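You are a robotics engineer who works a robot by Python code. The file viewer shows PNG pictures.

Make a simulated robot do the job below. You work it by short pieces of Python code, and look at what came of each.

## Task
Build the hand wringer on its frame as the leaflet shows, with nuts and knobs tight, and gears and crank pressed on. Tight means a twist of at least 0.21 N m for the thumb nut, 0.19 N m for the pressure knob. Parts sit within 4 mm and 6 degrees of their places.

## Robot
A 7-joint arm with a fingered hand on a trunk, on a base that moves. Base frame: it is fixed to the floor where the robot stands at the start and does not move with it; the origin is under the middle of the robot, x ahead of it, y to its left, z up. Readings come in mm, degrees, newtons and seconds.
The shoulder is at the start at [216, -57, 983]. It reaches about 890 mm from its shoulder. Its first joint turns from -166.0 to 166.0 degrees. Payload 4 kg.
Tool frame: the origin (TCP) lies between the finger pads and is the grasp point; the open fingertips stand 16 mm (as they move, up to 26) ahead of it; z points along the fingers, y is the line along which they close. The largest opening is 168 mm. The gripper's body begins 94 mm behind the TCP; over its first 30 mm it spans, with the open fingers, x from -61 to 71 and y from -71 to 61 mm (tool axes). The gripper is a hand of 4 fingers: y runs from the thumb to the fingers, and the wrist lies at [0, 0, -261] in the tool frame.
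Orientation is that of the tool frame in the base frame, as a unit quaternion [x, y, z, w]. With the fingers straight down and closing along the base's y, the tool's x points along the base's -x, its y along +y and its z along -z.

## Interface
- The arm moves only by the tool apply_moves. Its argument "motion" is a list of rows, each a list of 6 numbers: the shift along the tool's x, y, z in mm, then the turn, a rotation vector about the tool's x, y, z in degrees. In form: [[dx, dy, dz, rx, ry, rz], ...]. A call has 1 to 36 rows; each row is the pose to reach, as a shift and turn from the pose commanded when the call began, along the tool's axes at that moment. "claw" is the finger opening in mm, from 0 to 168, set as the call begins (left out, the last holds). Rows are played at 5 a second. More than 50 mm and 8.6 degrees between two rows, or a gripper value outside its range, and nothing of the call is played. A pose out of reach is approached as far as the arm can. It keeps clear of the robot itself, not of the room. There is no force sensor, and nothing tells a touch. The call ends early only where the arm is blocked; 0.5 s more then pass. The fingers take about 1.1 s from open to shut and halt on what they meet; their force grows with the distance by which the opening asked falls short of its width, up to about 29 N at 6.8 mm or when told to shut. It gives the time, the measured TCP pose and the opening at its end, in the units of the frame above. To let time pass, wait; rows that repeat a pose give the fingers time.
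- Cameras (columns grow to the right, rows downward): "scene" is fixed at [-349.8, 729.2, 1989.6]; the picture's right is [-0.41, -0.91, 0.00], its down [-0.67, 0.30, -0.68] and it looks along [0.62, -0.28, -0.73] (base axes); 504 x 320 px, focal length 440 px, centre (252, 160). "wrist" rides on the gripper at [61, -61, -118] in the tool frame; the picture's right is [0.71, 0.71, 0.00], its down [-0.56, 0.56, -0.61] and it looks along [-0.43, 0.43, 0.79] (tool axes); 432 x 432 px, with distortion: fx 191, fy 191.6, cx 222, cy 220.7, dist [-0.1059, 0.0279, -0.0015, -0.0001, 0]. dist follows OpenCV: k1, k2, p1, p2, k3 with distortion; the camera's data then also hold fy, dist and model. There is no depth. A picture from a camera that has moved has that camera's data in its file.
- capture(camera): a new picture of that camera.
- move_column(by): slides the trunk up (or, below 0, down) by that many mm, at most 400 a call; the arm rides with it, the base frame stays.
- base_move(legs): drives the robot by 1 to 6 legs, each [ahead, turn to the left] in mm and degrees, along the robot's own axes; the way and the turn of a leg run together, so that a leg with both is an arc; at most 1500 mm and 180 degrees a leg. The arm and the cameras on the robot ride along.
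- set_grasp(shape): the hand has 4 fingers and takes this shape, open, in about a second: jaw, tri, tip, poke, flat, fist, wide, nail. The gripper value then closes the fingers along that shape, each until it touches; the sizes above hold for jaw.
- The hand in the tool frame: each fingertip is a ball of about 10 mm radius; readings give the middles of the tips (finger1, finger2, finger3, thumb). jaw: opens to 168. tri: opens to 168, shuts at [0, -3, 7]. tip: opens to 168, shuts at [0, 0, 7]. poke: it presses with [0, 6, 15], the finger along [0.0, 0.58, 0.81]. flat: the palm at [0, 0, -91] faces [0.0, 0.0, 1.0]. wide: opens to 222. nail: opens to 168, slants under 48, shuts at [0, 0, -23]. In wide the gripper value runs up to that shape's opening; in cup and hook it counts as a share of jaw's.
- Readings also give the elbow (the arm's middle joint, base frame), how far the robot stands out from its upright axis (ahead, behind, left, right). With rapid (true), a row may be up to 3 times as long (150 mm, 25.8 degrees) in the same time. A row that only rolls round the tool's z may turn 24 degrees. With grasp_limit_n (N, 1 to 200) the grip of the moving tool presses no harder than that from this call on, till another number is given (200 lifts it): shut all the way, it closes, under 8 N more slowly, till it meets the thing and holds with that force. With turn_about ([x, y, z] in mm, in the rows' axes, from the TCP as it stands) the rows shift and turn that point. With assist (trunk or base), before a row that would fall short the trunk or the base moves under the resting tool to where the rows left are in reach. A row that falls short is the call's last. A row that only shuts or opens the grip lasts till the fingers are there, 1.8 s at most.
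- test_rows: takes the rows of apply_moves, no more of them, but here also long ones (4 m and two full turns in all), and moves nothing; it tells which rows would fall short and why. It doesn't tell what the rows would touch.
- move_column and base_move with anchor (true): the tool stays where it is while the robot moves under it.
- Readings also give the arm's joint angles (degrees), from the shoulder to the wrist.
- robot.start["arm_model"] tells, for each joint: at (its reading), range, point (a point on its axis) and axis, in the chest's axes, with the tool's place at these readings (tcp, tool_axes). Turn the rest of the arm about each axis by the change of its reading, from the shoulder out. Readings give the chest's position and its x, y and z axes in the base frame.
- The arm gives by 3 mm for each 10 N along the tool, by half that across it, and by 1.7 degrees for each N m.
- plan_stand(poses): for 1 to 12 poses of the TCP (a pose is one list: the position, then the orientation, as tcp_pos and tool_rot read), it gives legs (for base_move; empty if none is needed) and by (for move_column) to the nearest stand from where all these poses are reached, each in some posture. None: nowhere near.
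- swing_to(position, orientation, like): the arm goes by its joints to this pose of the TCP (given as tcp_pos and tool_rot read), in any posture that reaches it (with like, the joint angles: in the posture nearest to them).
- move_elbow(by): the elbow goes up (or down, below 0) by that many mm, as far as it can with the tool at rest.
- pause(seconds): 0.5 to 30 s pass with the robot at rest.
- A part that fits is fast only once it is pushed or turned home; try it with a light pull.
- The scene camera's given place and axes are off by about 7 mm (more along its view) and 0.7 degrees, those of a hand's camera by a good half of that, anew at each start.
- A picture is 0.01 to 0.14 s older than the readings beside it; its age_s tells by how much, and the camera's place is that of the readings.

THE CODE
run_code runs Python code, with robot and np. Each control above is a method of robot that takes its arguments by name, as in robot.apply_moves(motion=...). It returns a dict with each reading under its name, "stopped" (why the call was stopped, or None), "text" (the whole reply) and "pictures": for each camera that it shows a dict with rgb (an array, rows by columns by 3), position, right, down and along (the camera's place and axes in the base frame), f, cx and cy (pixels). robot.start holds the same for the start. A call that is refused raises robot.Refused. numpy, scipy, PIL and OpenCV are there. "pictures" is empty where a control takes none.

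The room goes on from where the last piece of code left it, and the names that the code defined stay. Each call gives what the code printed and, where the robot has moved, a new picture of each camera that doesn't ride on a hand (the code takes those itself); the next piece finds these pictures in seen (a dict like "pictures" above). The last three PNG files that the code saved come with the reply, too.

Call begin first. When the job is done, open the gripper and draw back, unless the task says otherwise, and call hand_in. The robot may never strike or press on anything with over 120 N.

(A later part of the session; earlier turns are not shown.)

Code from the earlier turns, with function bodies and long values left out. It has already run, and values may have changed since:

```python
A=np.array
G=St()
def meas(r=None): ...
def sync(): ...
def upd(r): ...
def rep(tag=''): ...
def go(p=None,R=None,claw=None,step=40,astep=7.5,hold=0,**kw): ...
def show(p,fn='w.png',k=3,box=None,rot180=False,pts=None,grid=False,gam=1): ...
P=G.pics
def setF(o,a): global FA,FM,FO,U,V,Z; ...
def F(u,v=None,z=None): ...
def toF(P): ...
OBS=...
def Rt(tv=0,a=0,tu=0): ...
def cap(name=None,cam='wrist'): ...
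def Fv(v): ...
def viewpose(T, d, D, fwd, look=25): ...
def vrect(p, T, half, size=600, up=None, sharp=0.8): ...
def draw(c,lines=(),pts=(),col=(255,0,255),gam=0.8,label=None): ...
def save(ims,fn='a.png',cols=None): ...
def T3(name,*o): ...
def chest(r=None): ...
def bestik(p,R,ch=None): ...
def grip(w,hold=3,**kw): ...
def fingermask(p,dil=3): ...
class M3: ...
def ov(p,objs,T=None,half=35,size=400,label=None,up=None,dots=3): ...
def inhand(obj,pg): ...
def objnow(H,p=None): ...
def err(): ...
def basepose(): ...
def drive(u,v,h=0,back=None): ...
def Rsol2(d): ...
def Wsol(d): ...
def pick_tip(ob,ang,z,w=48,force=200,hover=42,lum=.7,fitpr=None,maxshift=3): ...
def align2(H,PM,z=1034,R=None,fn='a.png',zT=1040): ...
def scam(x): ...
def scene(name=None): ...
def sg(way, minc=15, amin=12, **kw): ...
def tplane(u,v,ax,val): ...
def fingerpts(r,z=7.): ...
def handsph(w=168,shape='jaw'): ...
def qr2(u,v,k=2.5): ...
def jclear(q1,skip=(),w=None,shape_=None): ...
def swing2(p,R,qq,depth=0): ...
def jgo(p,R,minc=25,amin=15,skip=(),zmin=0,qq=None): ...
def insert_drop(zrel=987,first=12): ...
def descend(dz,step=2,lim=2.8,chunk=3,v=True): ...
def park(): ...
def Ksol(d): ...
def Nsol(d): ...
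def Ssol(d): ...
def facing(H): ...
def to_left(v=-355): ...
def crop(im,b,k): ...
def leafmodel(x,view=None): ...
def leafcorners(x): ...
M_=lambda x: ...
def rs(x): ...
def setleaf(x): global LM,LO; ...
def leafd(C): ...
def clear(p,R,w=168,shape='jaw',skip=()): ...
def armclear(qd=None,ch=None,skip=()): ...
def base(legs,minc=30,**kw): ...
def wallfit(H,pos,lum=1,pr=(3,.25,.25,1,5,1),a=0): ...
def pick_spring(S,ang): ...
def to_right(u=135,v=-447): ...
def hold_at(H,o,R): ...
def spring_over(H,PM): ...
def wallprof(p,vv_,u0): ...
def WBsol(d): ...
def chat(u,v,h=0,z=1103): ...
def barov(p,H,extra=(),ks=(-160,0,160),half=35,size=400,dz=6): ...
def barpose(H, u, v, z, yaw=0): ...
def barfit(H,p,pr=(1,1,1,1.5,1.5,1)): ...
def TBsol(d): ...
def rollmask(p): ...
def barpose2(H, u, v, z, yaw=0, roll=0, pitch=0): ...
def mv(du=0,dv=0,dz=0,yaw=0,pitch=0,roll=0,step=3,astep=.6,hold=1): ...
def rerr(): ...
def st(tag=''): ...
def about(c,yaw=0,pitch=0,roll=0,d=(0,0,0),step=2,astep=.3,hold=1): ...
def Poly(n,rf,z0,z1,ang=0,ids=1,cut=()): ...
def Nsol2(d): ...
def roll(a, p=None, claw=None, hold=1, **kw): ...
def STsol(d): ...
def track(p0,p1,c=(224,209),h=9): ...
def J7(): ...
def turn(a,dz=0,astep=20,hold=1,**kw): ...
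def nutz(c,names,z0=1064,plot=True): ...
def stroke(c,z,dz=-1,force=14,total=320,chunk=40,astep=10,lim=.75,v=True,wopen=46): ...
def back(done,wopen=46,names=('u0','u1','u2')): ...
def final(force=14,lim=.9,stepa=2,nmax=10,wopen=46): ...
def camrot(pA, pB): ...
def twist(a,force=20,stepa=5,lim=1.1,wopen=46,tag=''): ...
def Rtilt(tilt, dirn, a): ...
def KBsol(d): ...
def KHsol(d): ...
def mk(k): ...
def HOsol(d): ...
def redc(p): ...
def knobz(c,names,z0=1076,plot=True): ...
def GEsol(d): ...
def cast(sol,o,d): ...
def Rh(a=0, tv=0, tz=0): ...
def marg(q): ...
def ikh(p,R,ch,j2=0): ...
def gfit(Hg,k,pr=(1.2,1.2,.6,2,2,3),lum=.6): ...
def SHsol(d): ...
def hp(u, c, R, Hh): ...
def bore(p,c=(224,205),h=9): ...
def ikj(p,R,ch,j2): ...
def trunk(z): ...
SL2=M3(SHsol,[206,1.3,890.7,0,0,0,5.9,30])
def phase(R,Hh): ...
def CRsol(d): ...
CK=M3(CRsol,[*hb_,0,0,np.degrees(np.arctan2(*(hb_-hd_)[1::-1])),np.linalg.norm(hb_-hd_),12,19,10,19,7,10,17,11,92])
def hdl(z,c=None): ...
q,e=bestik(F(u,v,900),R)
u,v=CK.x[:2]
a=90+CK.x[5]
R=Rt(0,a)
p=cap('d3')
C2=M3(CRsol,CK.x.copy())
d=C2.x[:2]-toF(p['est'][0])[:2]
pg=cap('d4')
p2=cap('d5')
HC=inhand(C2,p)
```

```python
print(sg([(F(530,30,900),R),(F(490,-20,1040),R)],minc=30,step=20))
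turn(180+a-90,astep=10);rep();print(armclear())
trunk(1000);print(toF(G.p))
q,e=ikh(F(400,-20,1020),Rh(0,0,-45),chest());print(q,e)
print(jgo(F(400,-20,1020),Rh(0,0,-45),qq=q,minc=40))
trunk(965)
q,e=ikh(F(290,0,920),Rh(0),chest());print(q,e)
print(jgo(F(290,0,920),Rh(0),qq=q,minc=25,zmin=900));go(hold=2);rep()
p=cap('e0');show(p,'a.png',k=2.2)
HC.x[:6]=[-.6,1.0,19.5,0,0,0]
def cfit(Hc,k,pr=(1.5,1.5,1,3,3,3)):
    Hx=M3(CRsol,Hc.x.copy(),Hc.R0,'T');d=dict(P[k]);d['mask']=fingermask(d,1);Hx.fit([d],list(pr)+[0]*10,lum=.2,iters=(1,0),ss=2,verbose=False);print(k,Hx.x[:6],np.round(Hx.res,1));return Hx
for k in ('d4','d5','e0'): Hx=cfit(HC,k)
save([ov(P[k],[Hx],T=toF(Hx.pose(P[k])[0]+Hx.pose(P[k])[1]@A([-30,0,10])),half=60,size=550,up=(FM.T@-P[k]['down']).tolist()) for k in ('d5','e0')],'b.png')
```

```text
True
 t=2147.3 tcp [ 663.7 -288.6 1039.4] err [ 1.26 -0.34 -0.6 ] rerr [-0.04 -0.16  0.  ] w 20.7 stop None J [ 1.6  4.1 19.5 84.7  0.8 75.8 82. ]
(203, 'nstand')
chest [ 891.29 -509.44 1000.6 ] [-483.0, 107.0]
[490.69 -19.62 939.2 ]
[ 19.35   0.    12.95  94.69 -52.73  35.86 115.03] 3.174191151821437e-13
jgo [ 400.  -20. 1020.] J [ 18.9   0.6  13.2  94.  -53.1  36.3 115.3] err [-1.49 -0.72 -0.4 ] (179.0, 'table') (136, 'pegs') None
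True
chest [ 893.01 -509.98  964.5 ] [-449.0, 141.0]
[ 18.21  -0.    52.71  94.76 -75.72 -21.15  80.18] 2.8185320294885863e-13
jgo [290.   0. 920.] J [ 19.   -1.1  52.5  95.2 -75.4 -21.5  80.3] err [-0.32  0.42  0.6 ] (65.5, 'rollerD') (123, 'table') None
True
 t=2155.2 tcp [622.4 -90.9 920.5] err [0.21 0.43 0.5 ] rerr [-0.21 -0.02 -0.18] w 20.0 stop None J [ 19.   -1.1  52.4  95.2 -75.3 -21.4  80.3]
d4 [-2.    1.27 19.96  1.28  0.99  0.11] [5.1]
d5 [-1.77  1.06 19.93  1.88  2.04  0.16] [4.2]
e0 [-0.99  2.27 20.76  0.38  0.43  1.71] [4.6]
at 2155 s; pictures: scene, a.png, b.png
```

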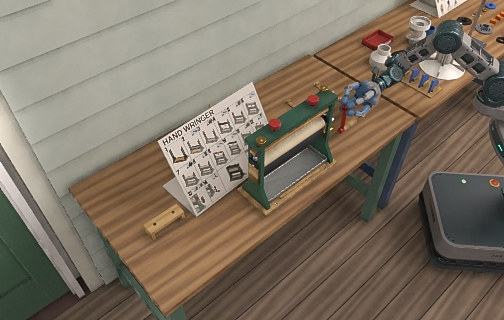

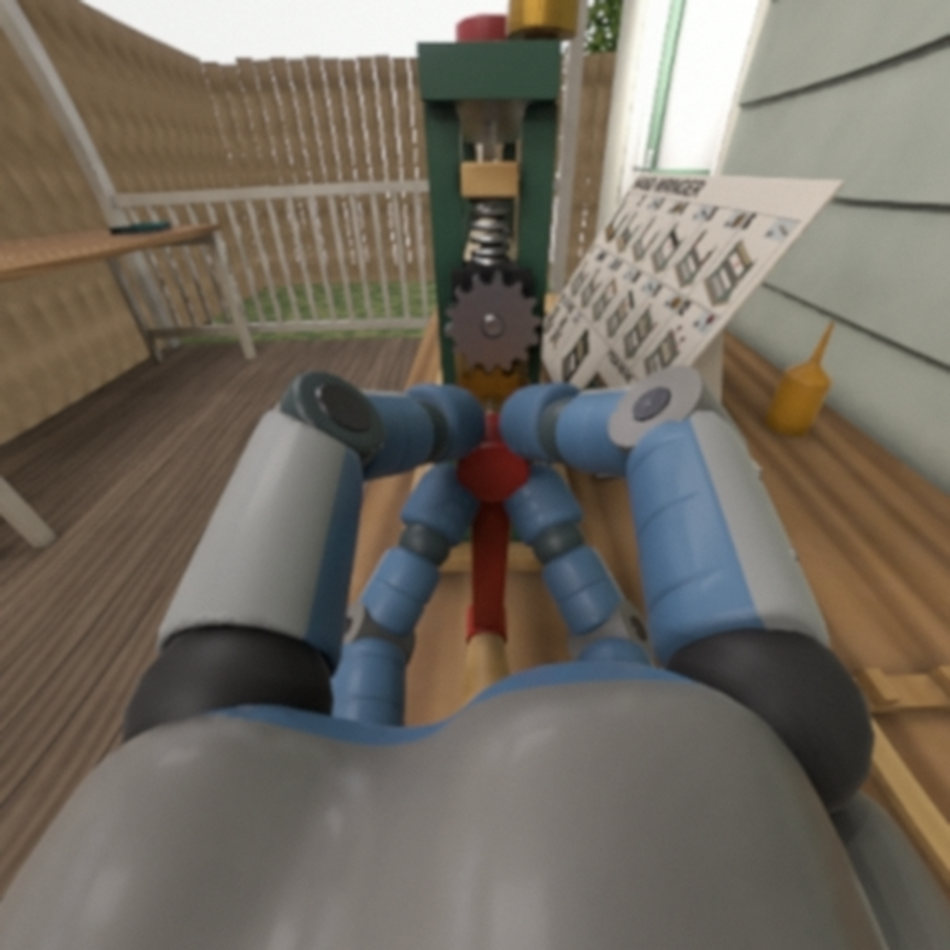

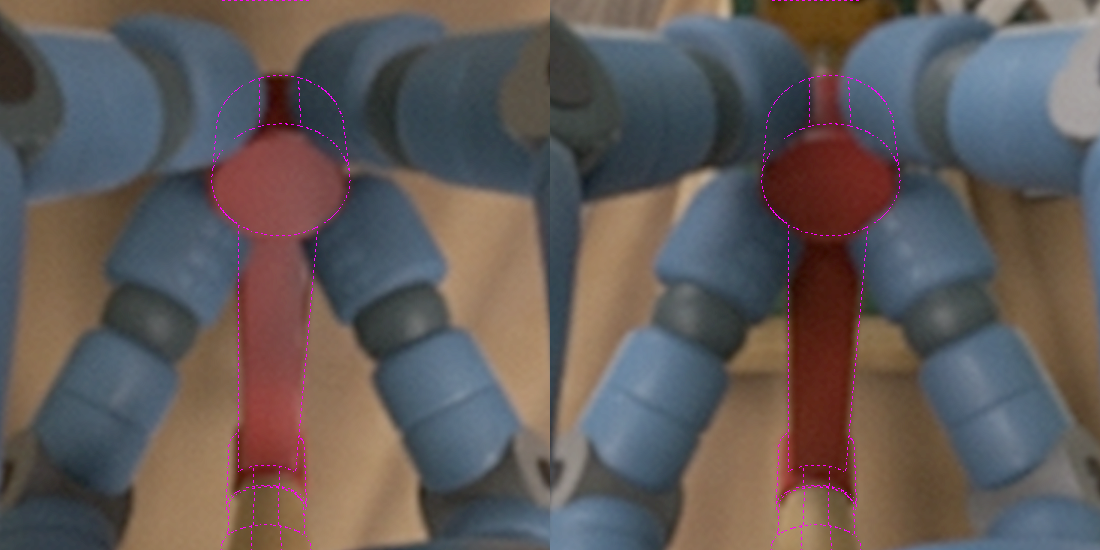

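```python
print(G.last['fingertips'])
go(F(272,1,880),step=8,hold=2);cap('e1');turn(-70,astep=10,hold=1);go(F(272,14,886),step=8,hold=2);cap('e2');go(F(272,1,890),step=8);turn(70,astep=10,hold=2);cap('e3');rep()
ks=('e1','e2','e3')
cs_=[vrect(P[k],[200,1,890],22,400,up=(FM.T@-P[k]['down']).tolist()) for k in ks]
SL2.x[:3]=[204,1.2,890.2];SL2.x[7]=17
save([ov(P[k],[SL2],T=[200,1,890],half=22,size=400,up=(FM.T@-P[k]['down']).tolist()) for k in ks]+[draw(c) for c in cs_],'b.png',cols=3)
Hs=[cfit(HC,k,pr=(1.5,1.5,.3,1.5,1.5,3)) for k in ks]
save([ov(P[k],[h_],T=toF(h_.pose(P[k])[0]+h_.pose(P[k])[1]@A([0,0,12])),half=24,size=400,up=(FM.T@-P[k]['down']).tolist()) for k,h_ in zip(ks,Hs)],'a.png')
```

```text
[[18.1, 0.4, 4.9], [0.0, 20.1, 7.3], [-20.5, -0.2, 5.3], [-0.4, -16.9, 6.0]]
 t=2164.2 tcp [618.4 -73.5 889.5] err [ 0.59  0.34 -0.5 ] rerr [ 0.2  -0.32 -0.2 ] w 20.0 stop None J [ 16.7   0.   59.2  89.6 -75.2 -22.9  78.9]
e1 [-0.47  1.57 19.6   0.8   0.55  1.58] [4.1]
e2 [-1.29  1.53 19.62  0.    0.99  1.76] [4.3]
e3 [-0.66  1.78 19.74  0.34  0.23  1.56] [4.9]
at 2164 s; pictures: scene, b.png, a.png
```

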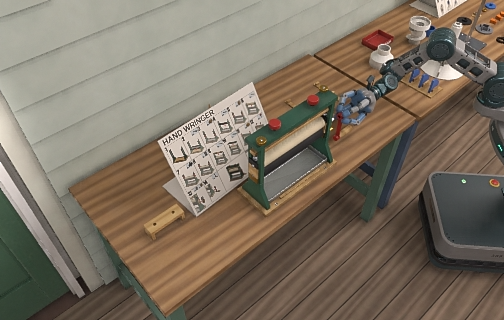

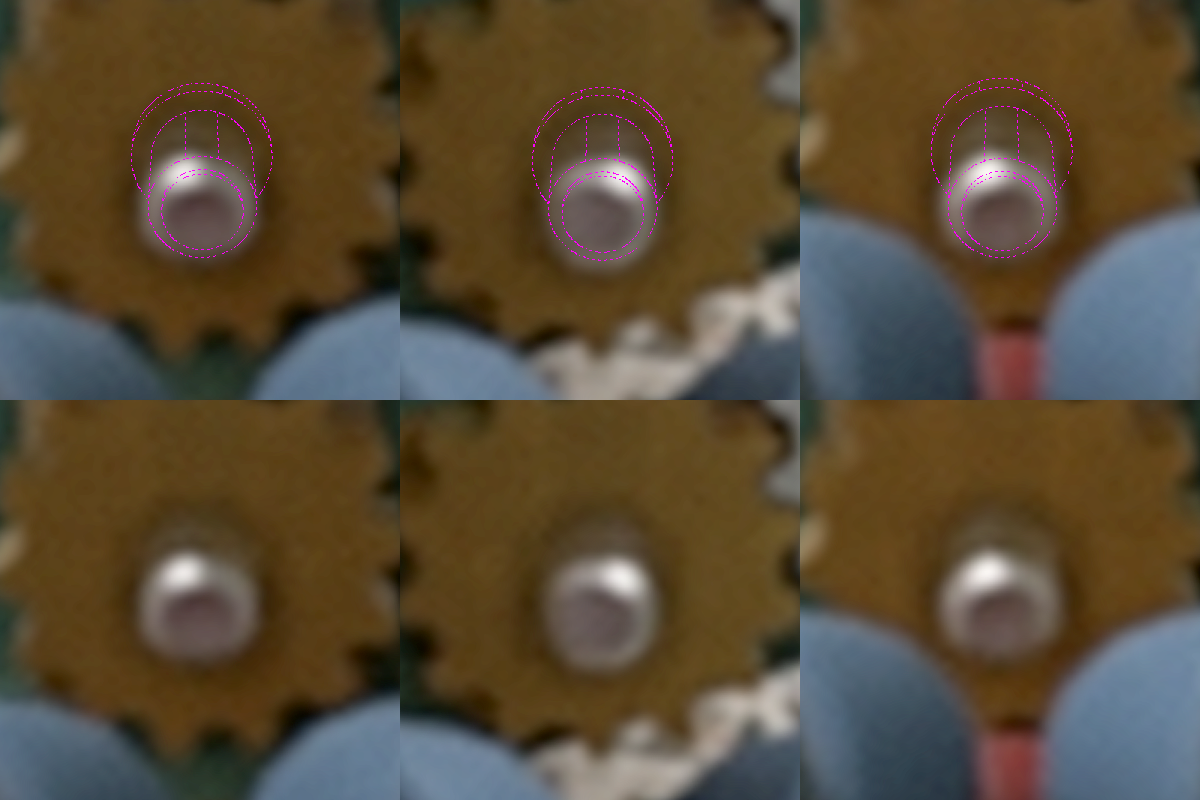

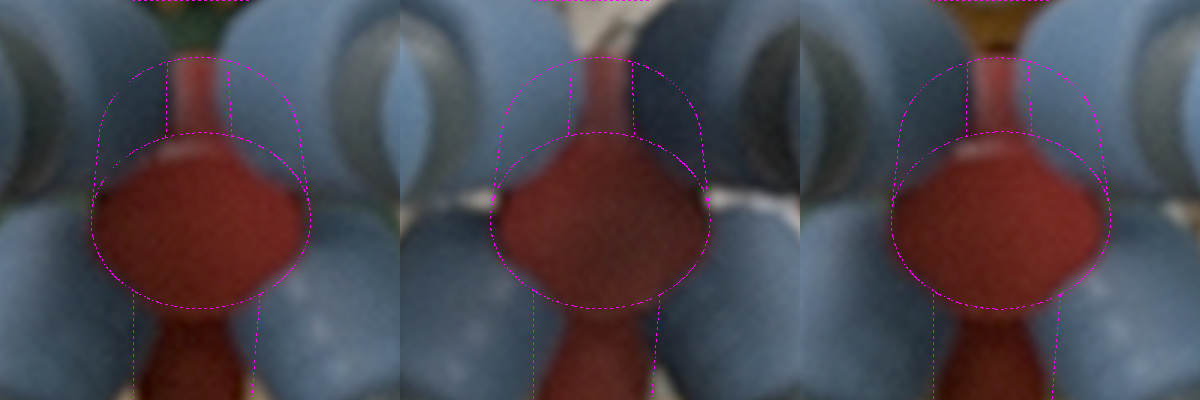

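```python
e_=T3('end',(cs_[0],199,210),(cs_[1],201,216),(cs_[2],201,208))
HC.x[:6]=[-.8,1.5,19.6,.3,.4,1.6];SLc2=A([1.0,890.2])
def armang(R,Hc):
    x=-FM.T@Hc.pose((np.zeros(3),R))[1][:,0];return np.degrees(np.arctan2(x[1],-x[2]))
aa=min(np.arange(-6,6,.1),key=lambda a:abs(armang(Rh(a),HC)));print(aa);R=Rh(aa)
go(hp(245,SLc2,R,HC),R,step=8);go(hp(229,SLc2,R,HC),step=4,hold=2);st();p0=cap('f0')
for u_ in (226,224.5,223,221.5,220,218.5,217,215,213,211,209,207,205):
    go(hp(u_,SLc2,R,HC),step=2,hold=1);print(u_,'meas U %.1f'%toF(meas()[0])[0],err(),rerr(),G.last['grip_width'])
    if err()[0]>2.8: break
p=cap('f1');Hx=cfit(HC,'f1',pr=(1.5,1.5,1,1.5,1.5,3));print(objnow(Hx,p['est'])[0])
show(p,'a.png',k=2.2)
```

```text
end [203.83   1.17 890.31] [0.24 0.43 0.36]
-1.500000000000016
 cmd [229.     0.46 891.81] err [ 0.52 -1.25 -0.71] rerr [-0.15 -0.26 -0.13] w 19.1
226 meas U 226.0 [ 0.04  0.36 -0.61] [-0.15 -0.26 -0.13] 19.4
224.5 meas U 224.8 [0.34 0.21 1.09] [-0.15 -0.26 -0.13] 19.5
223 meas U 223.5 [ 0.48  0.21 -0.21] [-0.15 -0.26 -0.13] 20.0
221.5 meas U 220.7 [-0.79  0.76  0.19] [-0.15 -0.26 -0.13] 20.0
220 meas U 220.9 [ 0.93 -0.57  0.29] [-0.15 -0.26 -0.13] 20.0
218.5 meas U 218.2 [-0.35 -0.75  0.39] [-0.04 -0.24 -0.02] 20.0
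217 meas U 216.9 [-0.06 -0.27 -0.41] [-0.04 -0.24 -0.02] 19.4
215 meas U 216.3 [ 1.26  0.25 -0.61] [-0.04 -0.24 -0.02] 19.5
213 meas U 212.1 [-0.92 -0.75 -0.61] [-0.04 -0.24 -0.02] 19.5
211 meas U 210.8 [-0.2  -0.14 -0.51] [-0.04 -0.24 -0.02] 19.5
209 meas U 208.3 [-0.74  0.44 -0.31] [-0.13 -0.34 -0.15] 19.5
207 meas U 208.1 [ 1.07  0.5  -0.31] [-0.18 -0.41 -0.19] 19.5
205 meas U 207.9 [ 2.88  0.56 -0.31] [-0.18 -0.41 -0.19] 19.4
f1 [-0.94  2.07 19.69  0.84 -0.31  1.53] [5.6]
[186.76   1.64 889.44]
at 2180 s; pictures: scene, a.png
```

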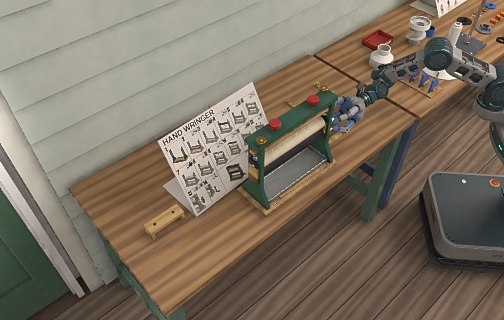

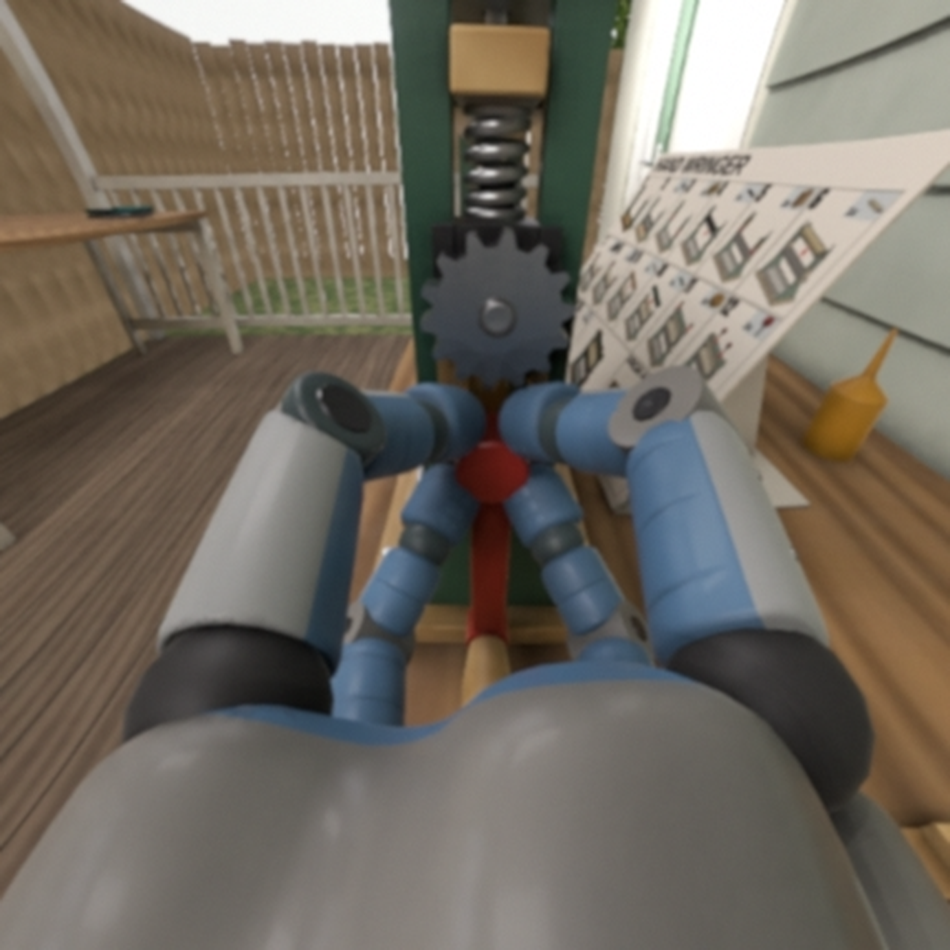

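```python
for u_ in (203,201,199,197,195,193):
    go(hp(u_,SLc2,R,HC),step=2,hold=1);p=cap('f2');print(u_,'meas U %.1f'%toF(meas()[0])[0],err(),rerr(),G.last['grip_width'],redc(p))
    if err()[0]>13: break
um=toF(meas()[0])[0]
go(hp(um,SLc2,R,HC),step=3,hold=2);st();pr_=cap('f3')
for du in (1.5,3,4.5):
    go(hp(um+du,SLc2,R,HC),step=2,hold=1);p=cap('f4');print('pull',du,'meas U %.1f'%toF(meas()[0])[0],err(),redc(p),track(pr_,p,c=(226,140),h=18))
    if err()[0]<-3.5: break
go(hp(um,SLc2,R,HC),step=2,hold=1)
```

```text
203 meas U 207.5 [ 4.48 -0.05 -0.51] [-0.17 -0.35 -0.34] 19.5 [223.8  212.49]
201 meas U 207.3 [ 6.29  0.01 -0.51] [-0.18 -0.41 -0.19] 19.5 [224.09 212.4 ]
199 meas U 207.0 [ 8.03  0.19 -0.51] [-0.25 -0.43 -0.11] 20.9 [224.02 212.94]
197 meas U 205.4 [8.36 1.23 0.49] [-0.24 -0.37 -0.26] 20.6 [224.2  213.11]
195 meas U 205.2 [10.17  1.29  0.59] [-0.16 -0.49 -0.21] 20.7 [224.38 213.12]
193 meas U 205.1 [12.08  1.32  0.69] [-0.23 -0.51 -0.13] 21.0 [224.15 212.88]
 cmd [205.08   0.46 891.81] err [ 0.87  0.42 -0.51] rerr [-0.05 -0.32 -0.23] w 20.9
pull 1.5 meas U 206.1 [-0.47  0.27 -0.51] [224.63 213.41] (array([0.33, 0.  ]), 0.95)
pull 3 meas U 206.2 [-1.9   0.14 -0.51] [224.81 213.28] (array([0.33, 0.  ]), 0.97)
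pull 4.5 meas U 206.5 [-3.1  -0.58 -0.01] [224.95 213.  ] (array([ 0.83, -0.17]), 0.98)
at 2188 s; pictures: scene
```

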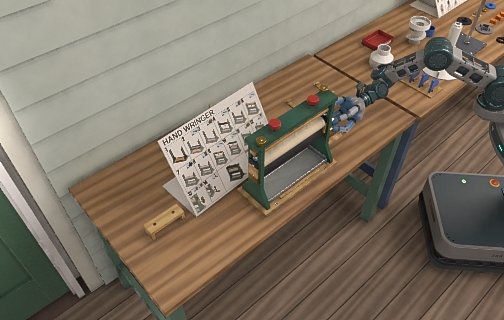

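```python
go(hp(205.8,SLc2,R,HC),step=2,hold=1);grip(48,hold=4);go(F(240,*SLc2),Rh(0),step=6,hold=2);pa=cap('f5')
grip(2,hold=5,grasp_limit_n=20);print(G.last['fingertips'])
for u_ in (228,225,222,219,216,213,210,207,204):
    go(F(u_,*SLc2),step=3,hold=1);print(u_,'meas U %.1f'%toF(meas()[0])[0],err(),rerr(),G.last['grip_width'])
    if err()[0]>12.5: break
go(F(240,*SLc2),step=5);grip(48,hold=4);go(hold=1);pb=cap('f6')
save([ov(q,[],T=[200,1.3,880],half=70,size=550,up=[0,0,1]) for q in (pa,pb)],'b.png')
print(redc(pa),redc(pb),track(pa,pb,c=(224,140),h=18))
```

```text
[[10.8, -0.4, 7.1], [-0.2, 8.1, 7.2], [-9.6, -0.3, 8.1], [-0.1, -7.5, 8.1]]
228 meas U 228.6 [ 0.6  -0.35  0.3 ] [ 0.36  0.04 -0.05] 0.0
225 meas U 226.4 [ 1.38 -0.08 -1.2 ] [ 0.25  0.01 -0.16] 0.0
222 meas U 225.9 [ 3.9   0.07 -1.3 ] [ 0.24 -0.05 -0.02] 0.0
219 meas U 225.9 [ 6.85 -0.43 -0.9 ] [-0.12 -0.2   0.26] 0.0
216 meas U 225.6 [ 9.63 -0.47 -0.9 ] [-0.28 -0.24  0.41] 0.0
213 meas U 225.4 [12.44 -0.41 -1.  ] [-0.32 -0.31  0.37] 0.0
210 meas U 225.4 [15.37 -0.29 -1.  ] [-0.2  -0.42  0.61] 0.0
[223.42 189.33] [222.03 188.76] (array([-1.67, -0.33]), 0.99)
at 2205 s; pictures: scene, b.png
```

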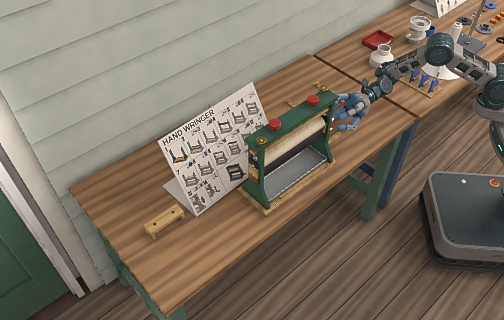

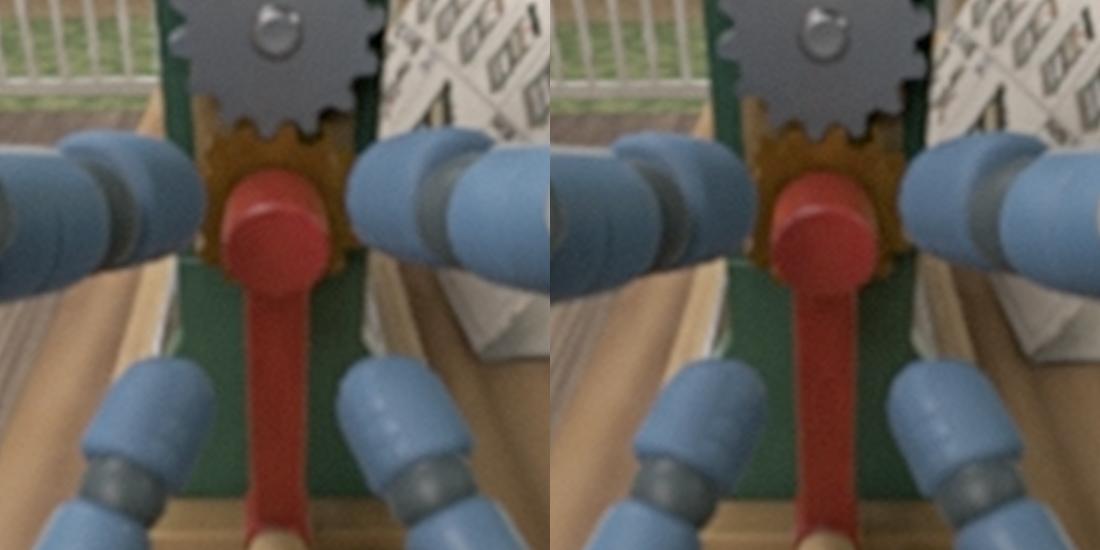

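```python
OBS['crankArm']=([186,-14,768],[209,16,904]);OBS['crankHdl']=([186,-13,768],[282,15,794])
go(F(275,1,905),step=10);go(F(310,0,950),step=15)
grip(168,hold=4)
q,e=ikh(F(380,-100,1020),Rh(0,30,-35),chest());print(jgo(F(380,-100,1020),Rh(0,30,-35),qq=q,minc=25))
T=[197,0,895]
for d,fw in (([-0.05,0.85,-0.5],[0,.5,.85]),([-0.1,0.95,-0.3],[0,.3,.95]),([-0.05,0.7,-0.7],[0,.7,.7])):
    for D in (200,230):
        p_,R_=viewpose(T,d,D,fw,look=5);q,e=bestik(p_,R_);print(d,D,toF(p_),clear(p_,R_),q.round(),round(e,1),armclear(q))
```

```text
jgo [ 380. -100. 1020.] J [ -2.    1.7 -22.9 133.3 -14.1  11.5 129.2] err [ 0.52  0.15 -0.2 ] (77.5, 'topbar') (129, 'nstand') None
True
[-0.05, 0.85, -0.5] 200 [199.99 -29.84 997.7 ] (-7.7, 'topbar') [-33.   1.  57.  27.  71.  35. -46.] 24.9 (190, 'topbar')
[-0.05, 0.85, -0.5] 230 [ 201.51  -55.66 1012.89] (7.5, 'topbar') [-36.   1.  55.  28.  74.  35. -48.] 25.1 (218, 'topbar')
[-0.1, 0.95, -0.3] 200 [203.82 -51.85 988.33] (-8.2, 'topbar') [-45.  10.  57.  38.  69.  20. -37.] 0.0 (215, 'topbar')
[-0.1, 0.95, -0.3] 230 [206.82 -80.31 997.32] (17.5, 'topbar') [-48.  12.  54.  43.  71.  20. -36.] 0.0 (244, 'topbar')
[-0.05, 0.7, -0.7] 200 [ 199.97   -3.11 1001.9 ] (-9.0, 'nutR') [-27.   1.  52.  30.  60.  49. -43.] 48.5 (169, 'topbar')
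[-0.05, 0.7, -0.7] 230 [ 201.49  -24.3  1023.08] (-4.8, 'nutR') [-29.   2.  49.  31.  63.  49. -45.] 51.0 (196, 'topbar')
at 2212 s; pictures: scene
```

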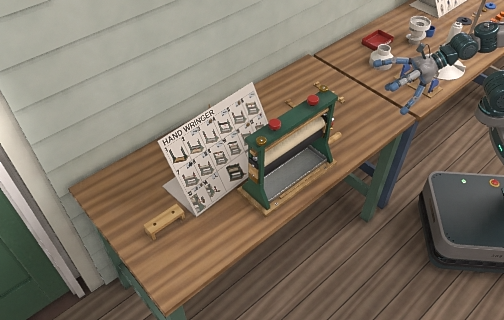

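```python
grip(100,hold=4)
trunk(1100);print(park());drive(200,-640,0);print(basepose())
T=[197,0,895]
for d,D,fw in (([-0.0,0.95,-0.3],215,[0,.3,.95]),([0,0.9,-0.42],235,[0,.42,.9])):
    p_,R_=viewpose(T,d,D,fw,look=12);q,e=bestik(p_,R_);print(d,D,toF(p_),clear(p_,R_,100),q.round(),round(e,1),armclear(q))
    if e<1 and jgo(p_,R_,minc=18):
        p=cap('z0');break
show(p,'a.png',k=2.2);save([draw(vrect(p,[197,0,910],50,900,up=[0,0,1]),lines=[[[u_,-13,860],[u_,-13,872]] for u_ in range(170,215,5)])],'b.png')
```

```text
chest [ 890.89 -511.41 1099.1 ] [-584.0, 6.0]
jgo [ 624.39 -224.56 1190.  ] J [  0.9  -0.3 -41.9 113.2  -1.1  96.8 -44.3] err [-0.16  0.82 -0.8 ] (219.7, 'topbar') (207, 'pegs') None
True
[[0.0, 57.4], [705.1, 0.0], [0.0, -100.8]]
base (array([ 197.78, -638.48]), 2.639999999999997) None clock: 2230.2
(array([ 197.78, -638.48]), 2.639999999999997)
[-0.0, 0.95, -0.3] 215 [196.05 -63.42 975.8 ] (-2.7, 'postR') [  59. -104.   16.  143.   44.  -22.    3.] 0.0 (212, 'topbar')
JGO BLOCKED (-11.9, 'postR') (182, 'topbar') 976 [  59.32 -104.21   16.45  143.     43.69  -22.36    3.01]
[0, 0.9, -0.42] 235 [196.05 -70.47 991.84] (0.3, 'postR') [ 55. -95.   4. 143.  34.  -9.  -9.] 0.0 (214, 'topbar')
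JGO BLOCKED (-13.6, 'topbar') (204, 'topbar') 992 [ 54.51 -95.48   3.84 143.    33.68  -9.04  -9.46]
at 2230 s; pictures: scene, a.png, b.png
```

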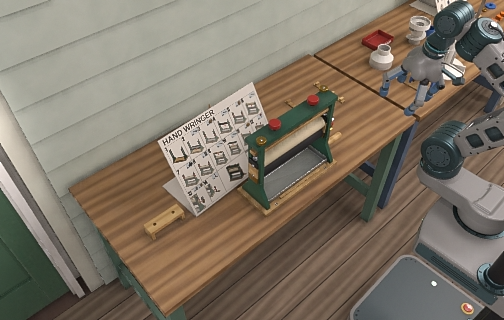

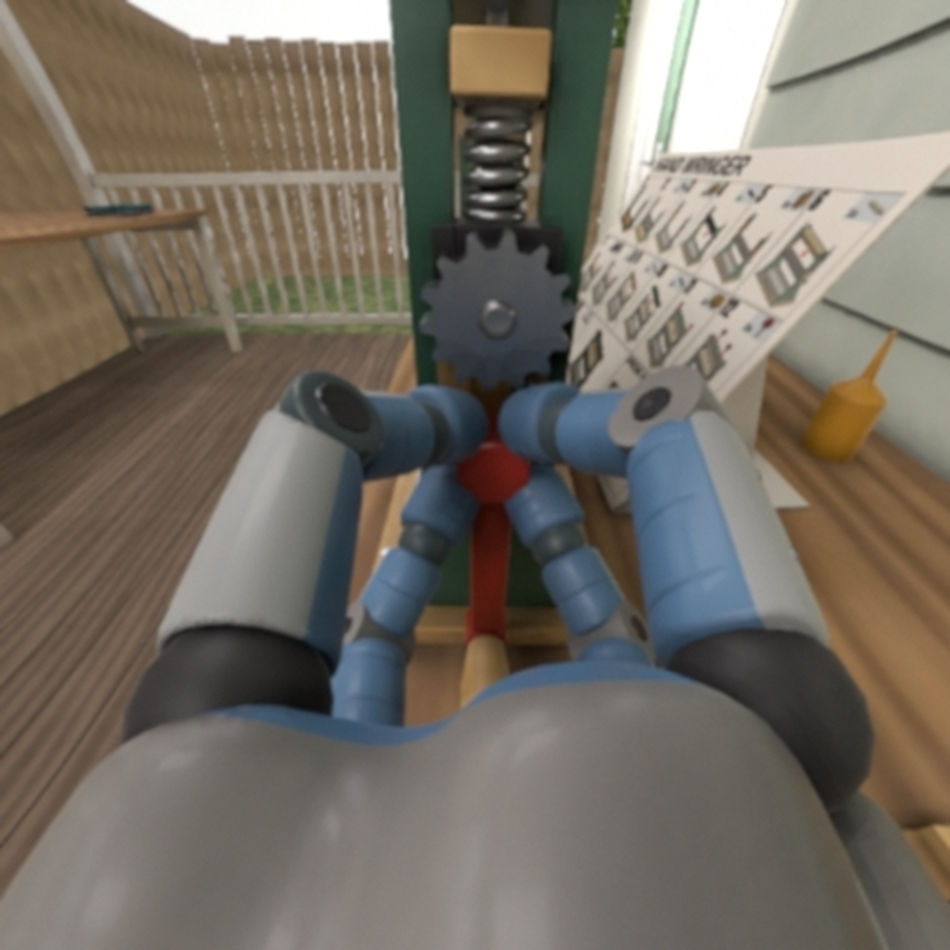

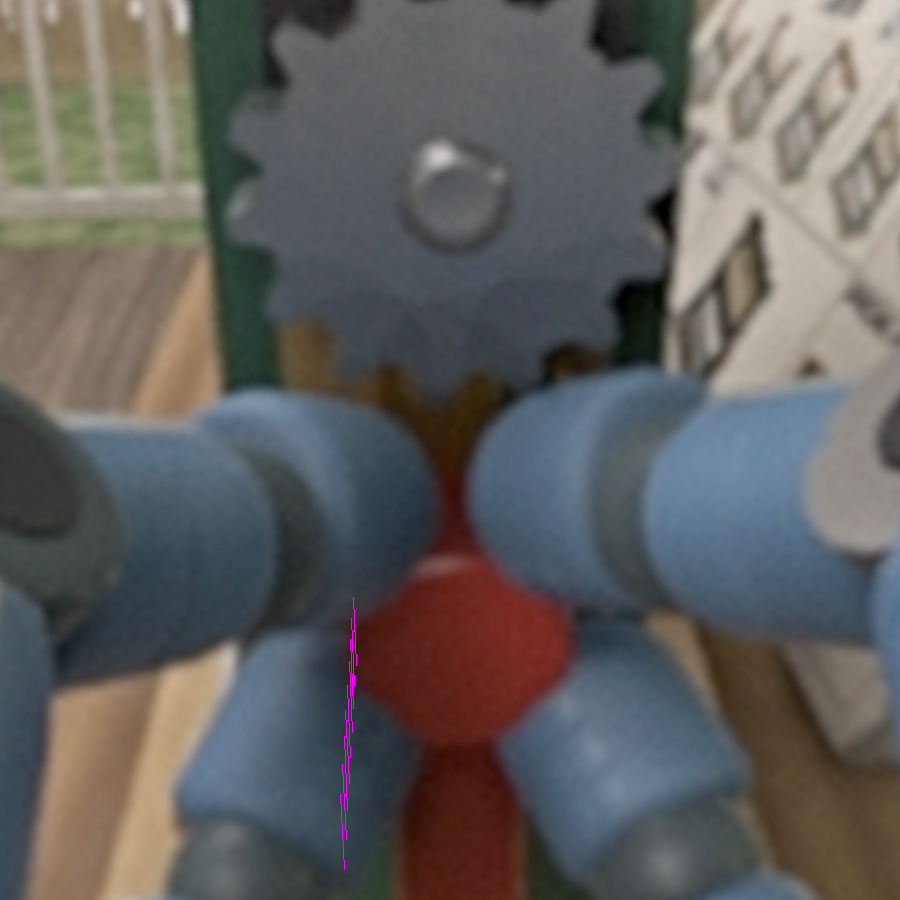

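```python
def findview(T,d,fw,w=100,minc=22,look=10,D0=190):
    for D in range(D0,420,10):
        p_,R_=viewpose(T,d,D,fw,look=look)
        if clear(p_,R_,w)[0]>=minc:
            q,e=bestik(p_,R_)
            if e<1 and armclear(q)[0]>30: return p_,R_,D
    return None
o=findview([195,0,895],[0,0.95,-0.3],[0,.3,.95]);print(toF(o[0]),o[2])
print(jgo(o[0]-V*50+Z*40,o[1],minc=22))
print(sg([(o[0],o[1])],minc=20,step=15,hold=2))
p=cap('z0');show(p,'a.png',k=2.2);save([draw(vrect(p,[197,0,910],50,900,up=[0,0,1]),lines=[[[u_,-13,860],[u_,-13,872 if u_%10 else 876]] for u_ in range(170,215,5)])],'b.png')
```

```text
[194.05 -87.9  988.26] 240
NO IK [  77.12 -131.      5.22  143.     47.58   -9.69    0.71] 6.273779937258518
False
True
at 2236 s; pictures: scene, a.png, b.png
```

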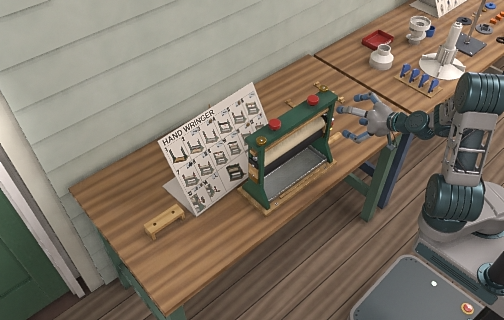

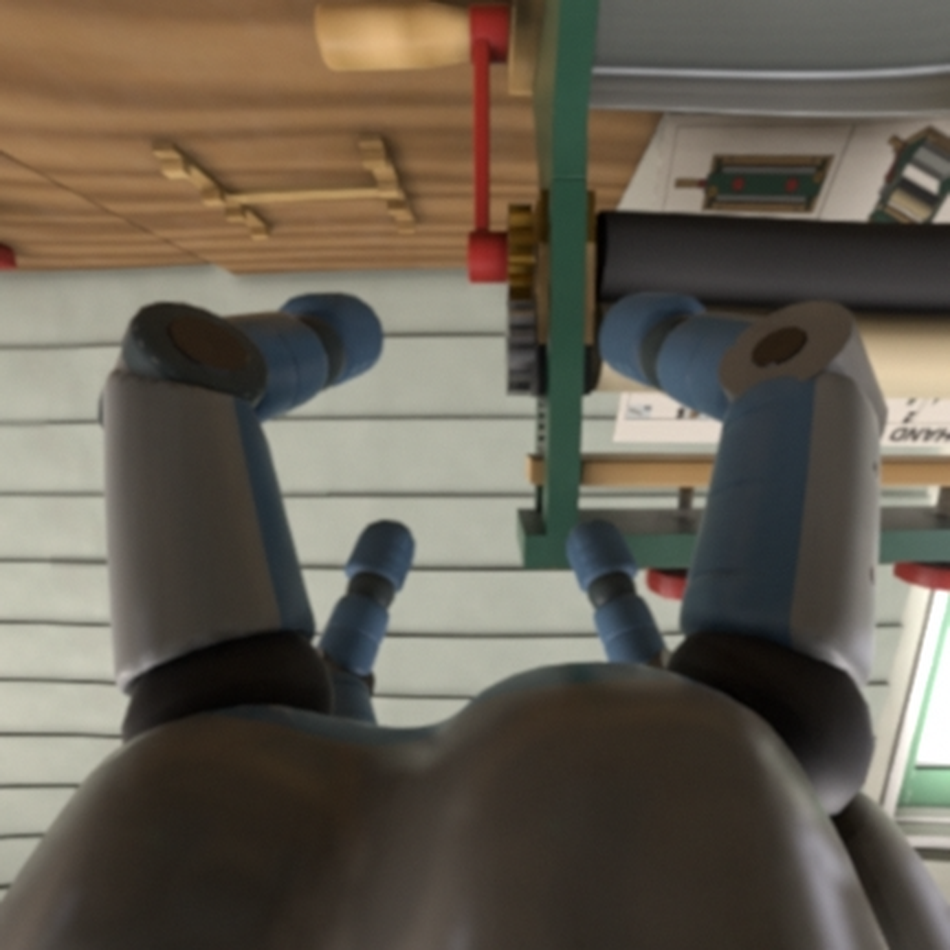

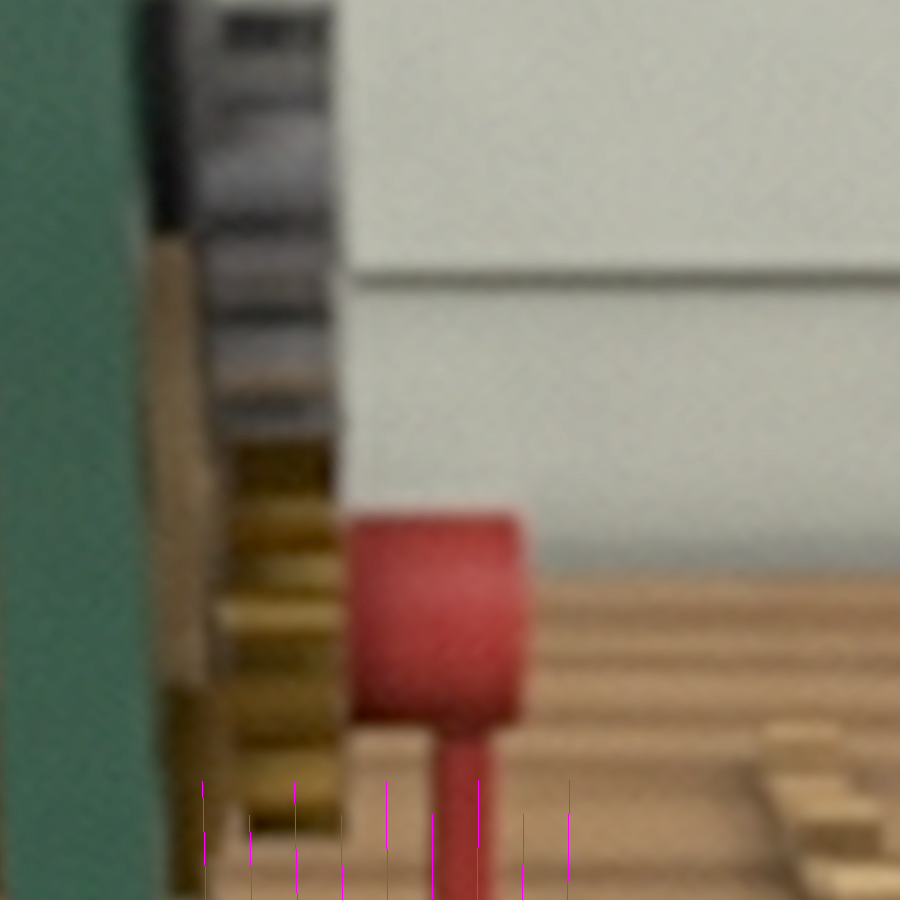

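```python
print(sg([(G.p-V*25+Z*10,G.R)],minc=20,step=15))
grip(168,hold=4) if clear(G.p,G.R,168)[0]>15 else print('keep opening')
base([[-90,0]]);sync()
w=G.last['grip_width'];ims=[]
for T,d,fw,D0 in (([0,0,930],[-0.15,0.93,-0.3],[0,.3,.95],330),([-150,0,940],[-0.25,0.92,-0.28],[0,.3,.95],270)):
    o=findview(T,d,fw,w=w,minc=30,look=14,D0=D0)
    if o is None: print('no view');continue
    print(toF(o[0]),o[2])
    if jgo(o[0],o[1],minc=22):
        p=cap('z%d'%len(ims));ims.append(draw(vrect(p,T,215 if T[0]==0 else 130,900,up=[0,0,1])))
for i,im in enumerate(ims): save([im],'ab'[i]+'.png')
```

```text
True
base (array([ 201.36, -731.43]), 2.2399999999999984) None clock: 2239.6
[  29.03 -169.89 1040.88] 330
JGO BLOCKED (13.6, 'rollerC') (203, 'topbar') 925 [ 24.22 -93.08  -0.83 143.    48.22  -0.16   1.85]
[-116.1  -112.3  1029.97] 270
JGO BLOCKED (11.4, 'topbar') (243, 'topbar') 964 [-41.68   7.39   3.11 138.07  18.17 -18.39 -23.62]
at 2240 s; pictures: scene
```

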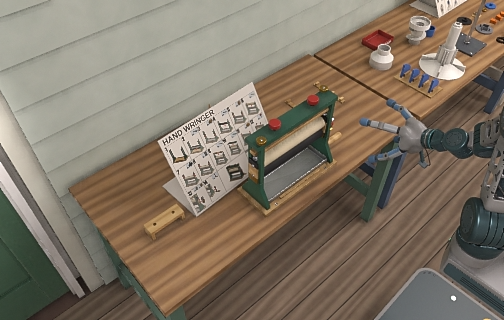

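```python
ims=[]
for T,d,fw,D0 in (([0,0,930],[-0.15,0.93,-0.3],[0,.3,.95],330),([-150,0,940],[-0.2,0.93,-0.28],[0,.3,.95],290)):
    o=findview(T,d,fw,w=168,minc=35,look=14,D0=D0)
    if o is None: print('no view');continue
    print(toF(o[0]),o[2])
    if sg([(o[0],o[1])],minc=25,step=25,hold=1):
        p=cap('z%d'%len(ims));ims.append(draw(vrect(p,T,215 if T[0]==0 else 130,900,up=[0,0,1])))
for i,im in enumerate(ims): save([im],'ab'[i]+'.png')
```

```text
[  29.03 -169.89 1040.88] 330
[-118.95 -132.82 1035.73] 290
at 2244 s; pictures: scene, a.png, b.png
```

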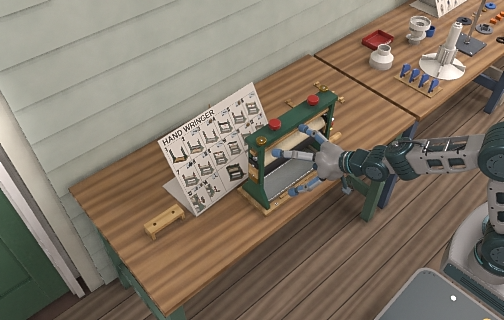

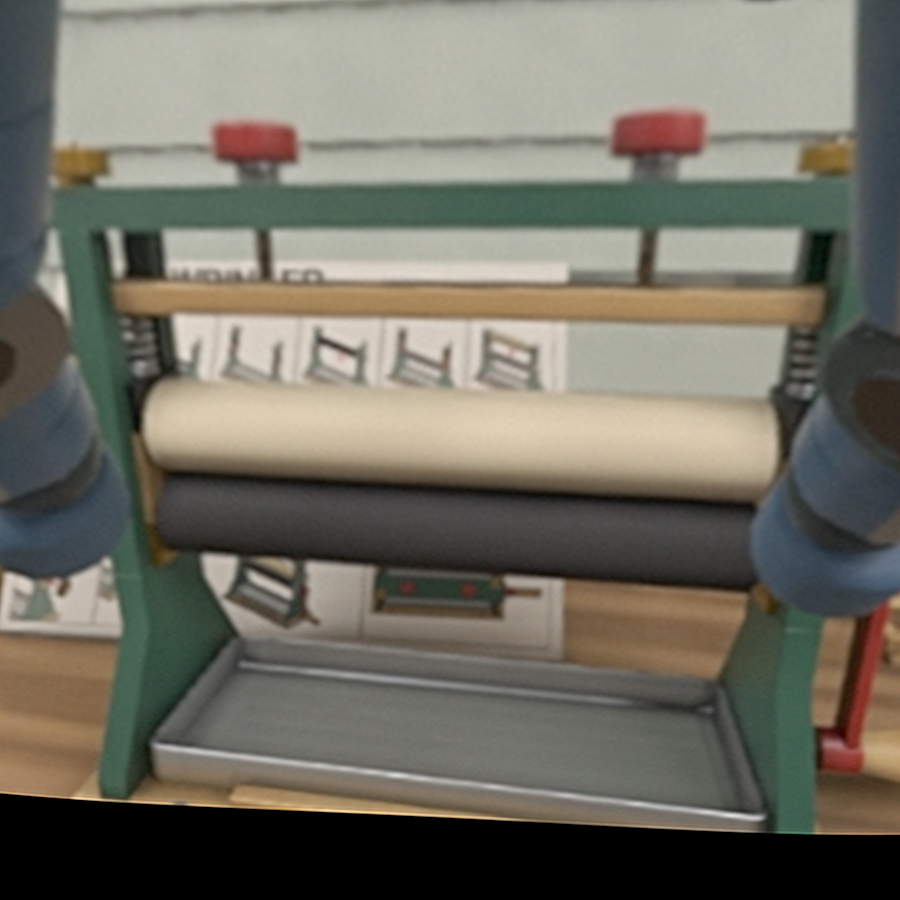

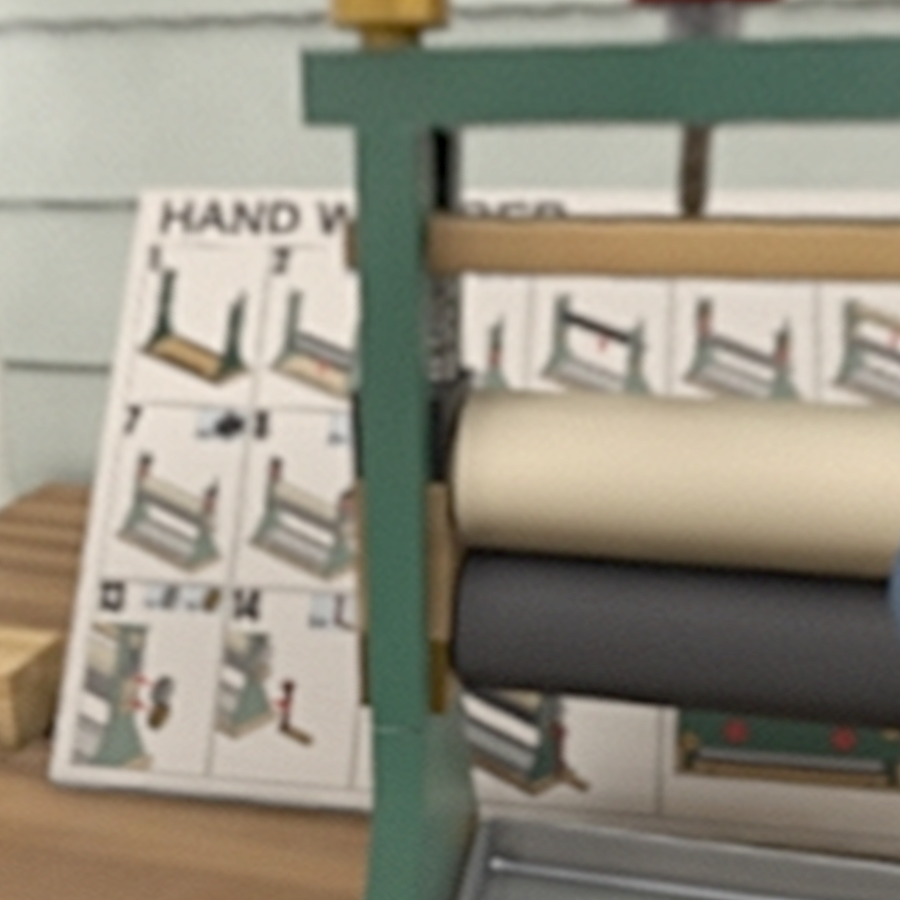

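```python
print(sg([(F(20,-210,1080),G.R)],minc=25,step=25))
print(park(),G.last['grip_width'],clear(G.p,G.R))
base([[-80,0]]);upd(robot.pause(seconds=3))
s1=scene()['rgb'];s0=robot.start['pictures']['scene']['rgb']
b=(100,0,504,260)
save([crop(s0,b,2.4),crop(s1,b,2.4)],'a.png',cols=1)
```

```text
True
jgo [ 186.08 -341.51 1190.  ] J [-64.  117.9  -3.5  85.1 -84.8  80.1 -13.6] err [-1.24  2.45 -4.1 ] (111.2, 'knobR') (349, 'knobR') None
True 167.2 (278.4, 'knobR')
base (array([ 202.67, -807.76]), 1.9399999999999977) None clock: 2251.4
at 2254 s; pictures: scene, a.png
```

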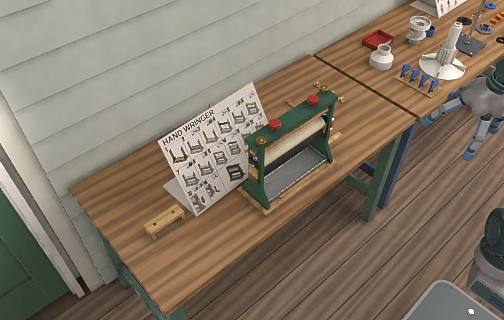

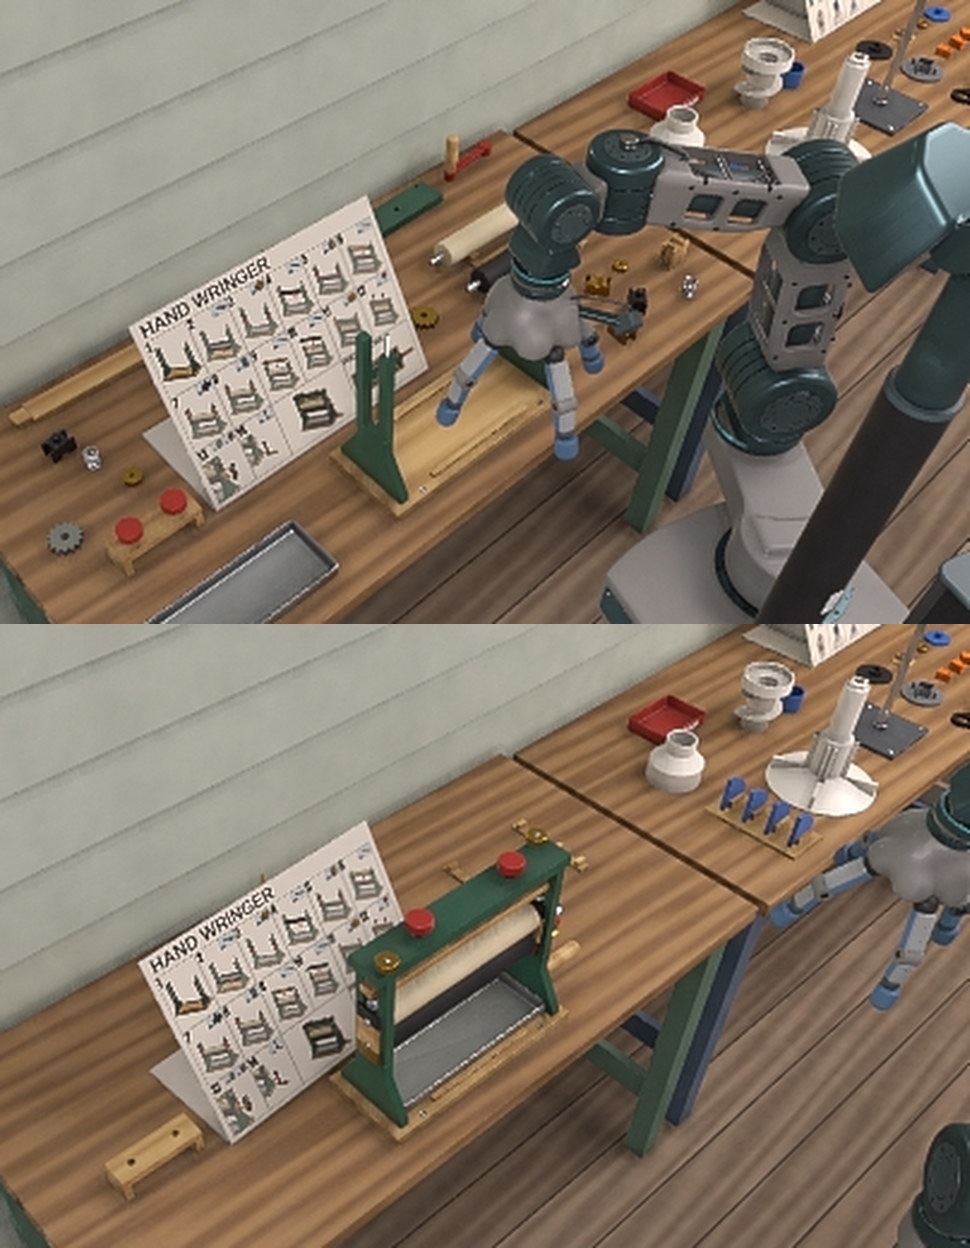

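Request:
hand_in()

```text
Handed in.
```

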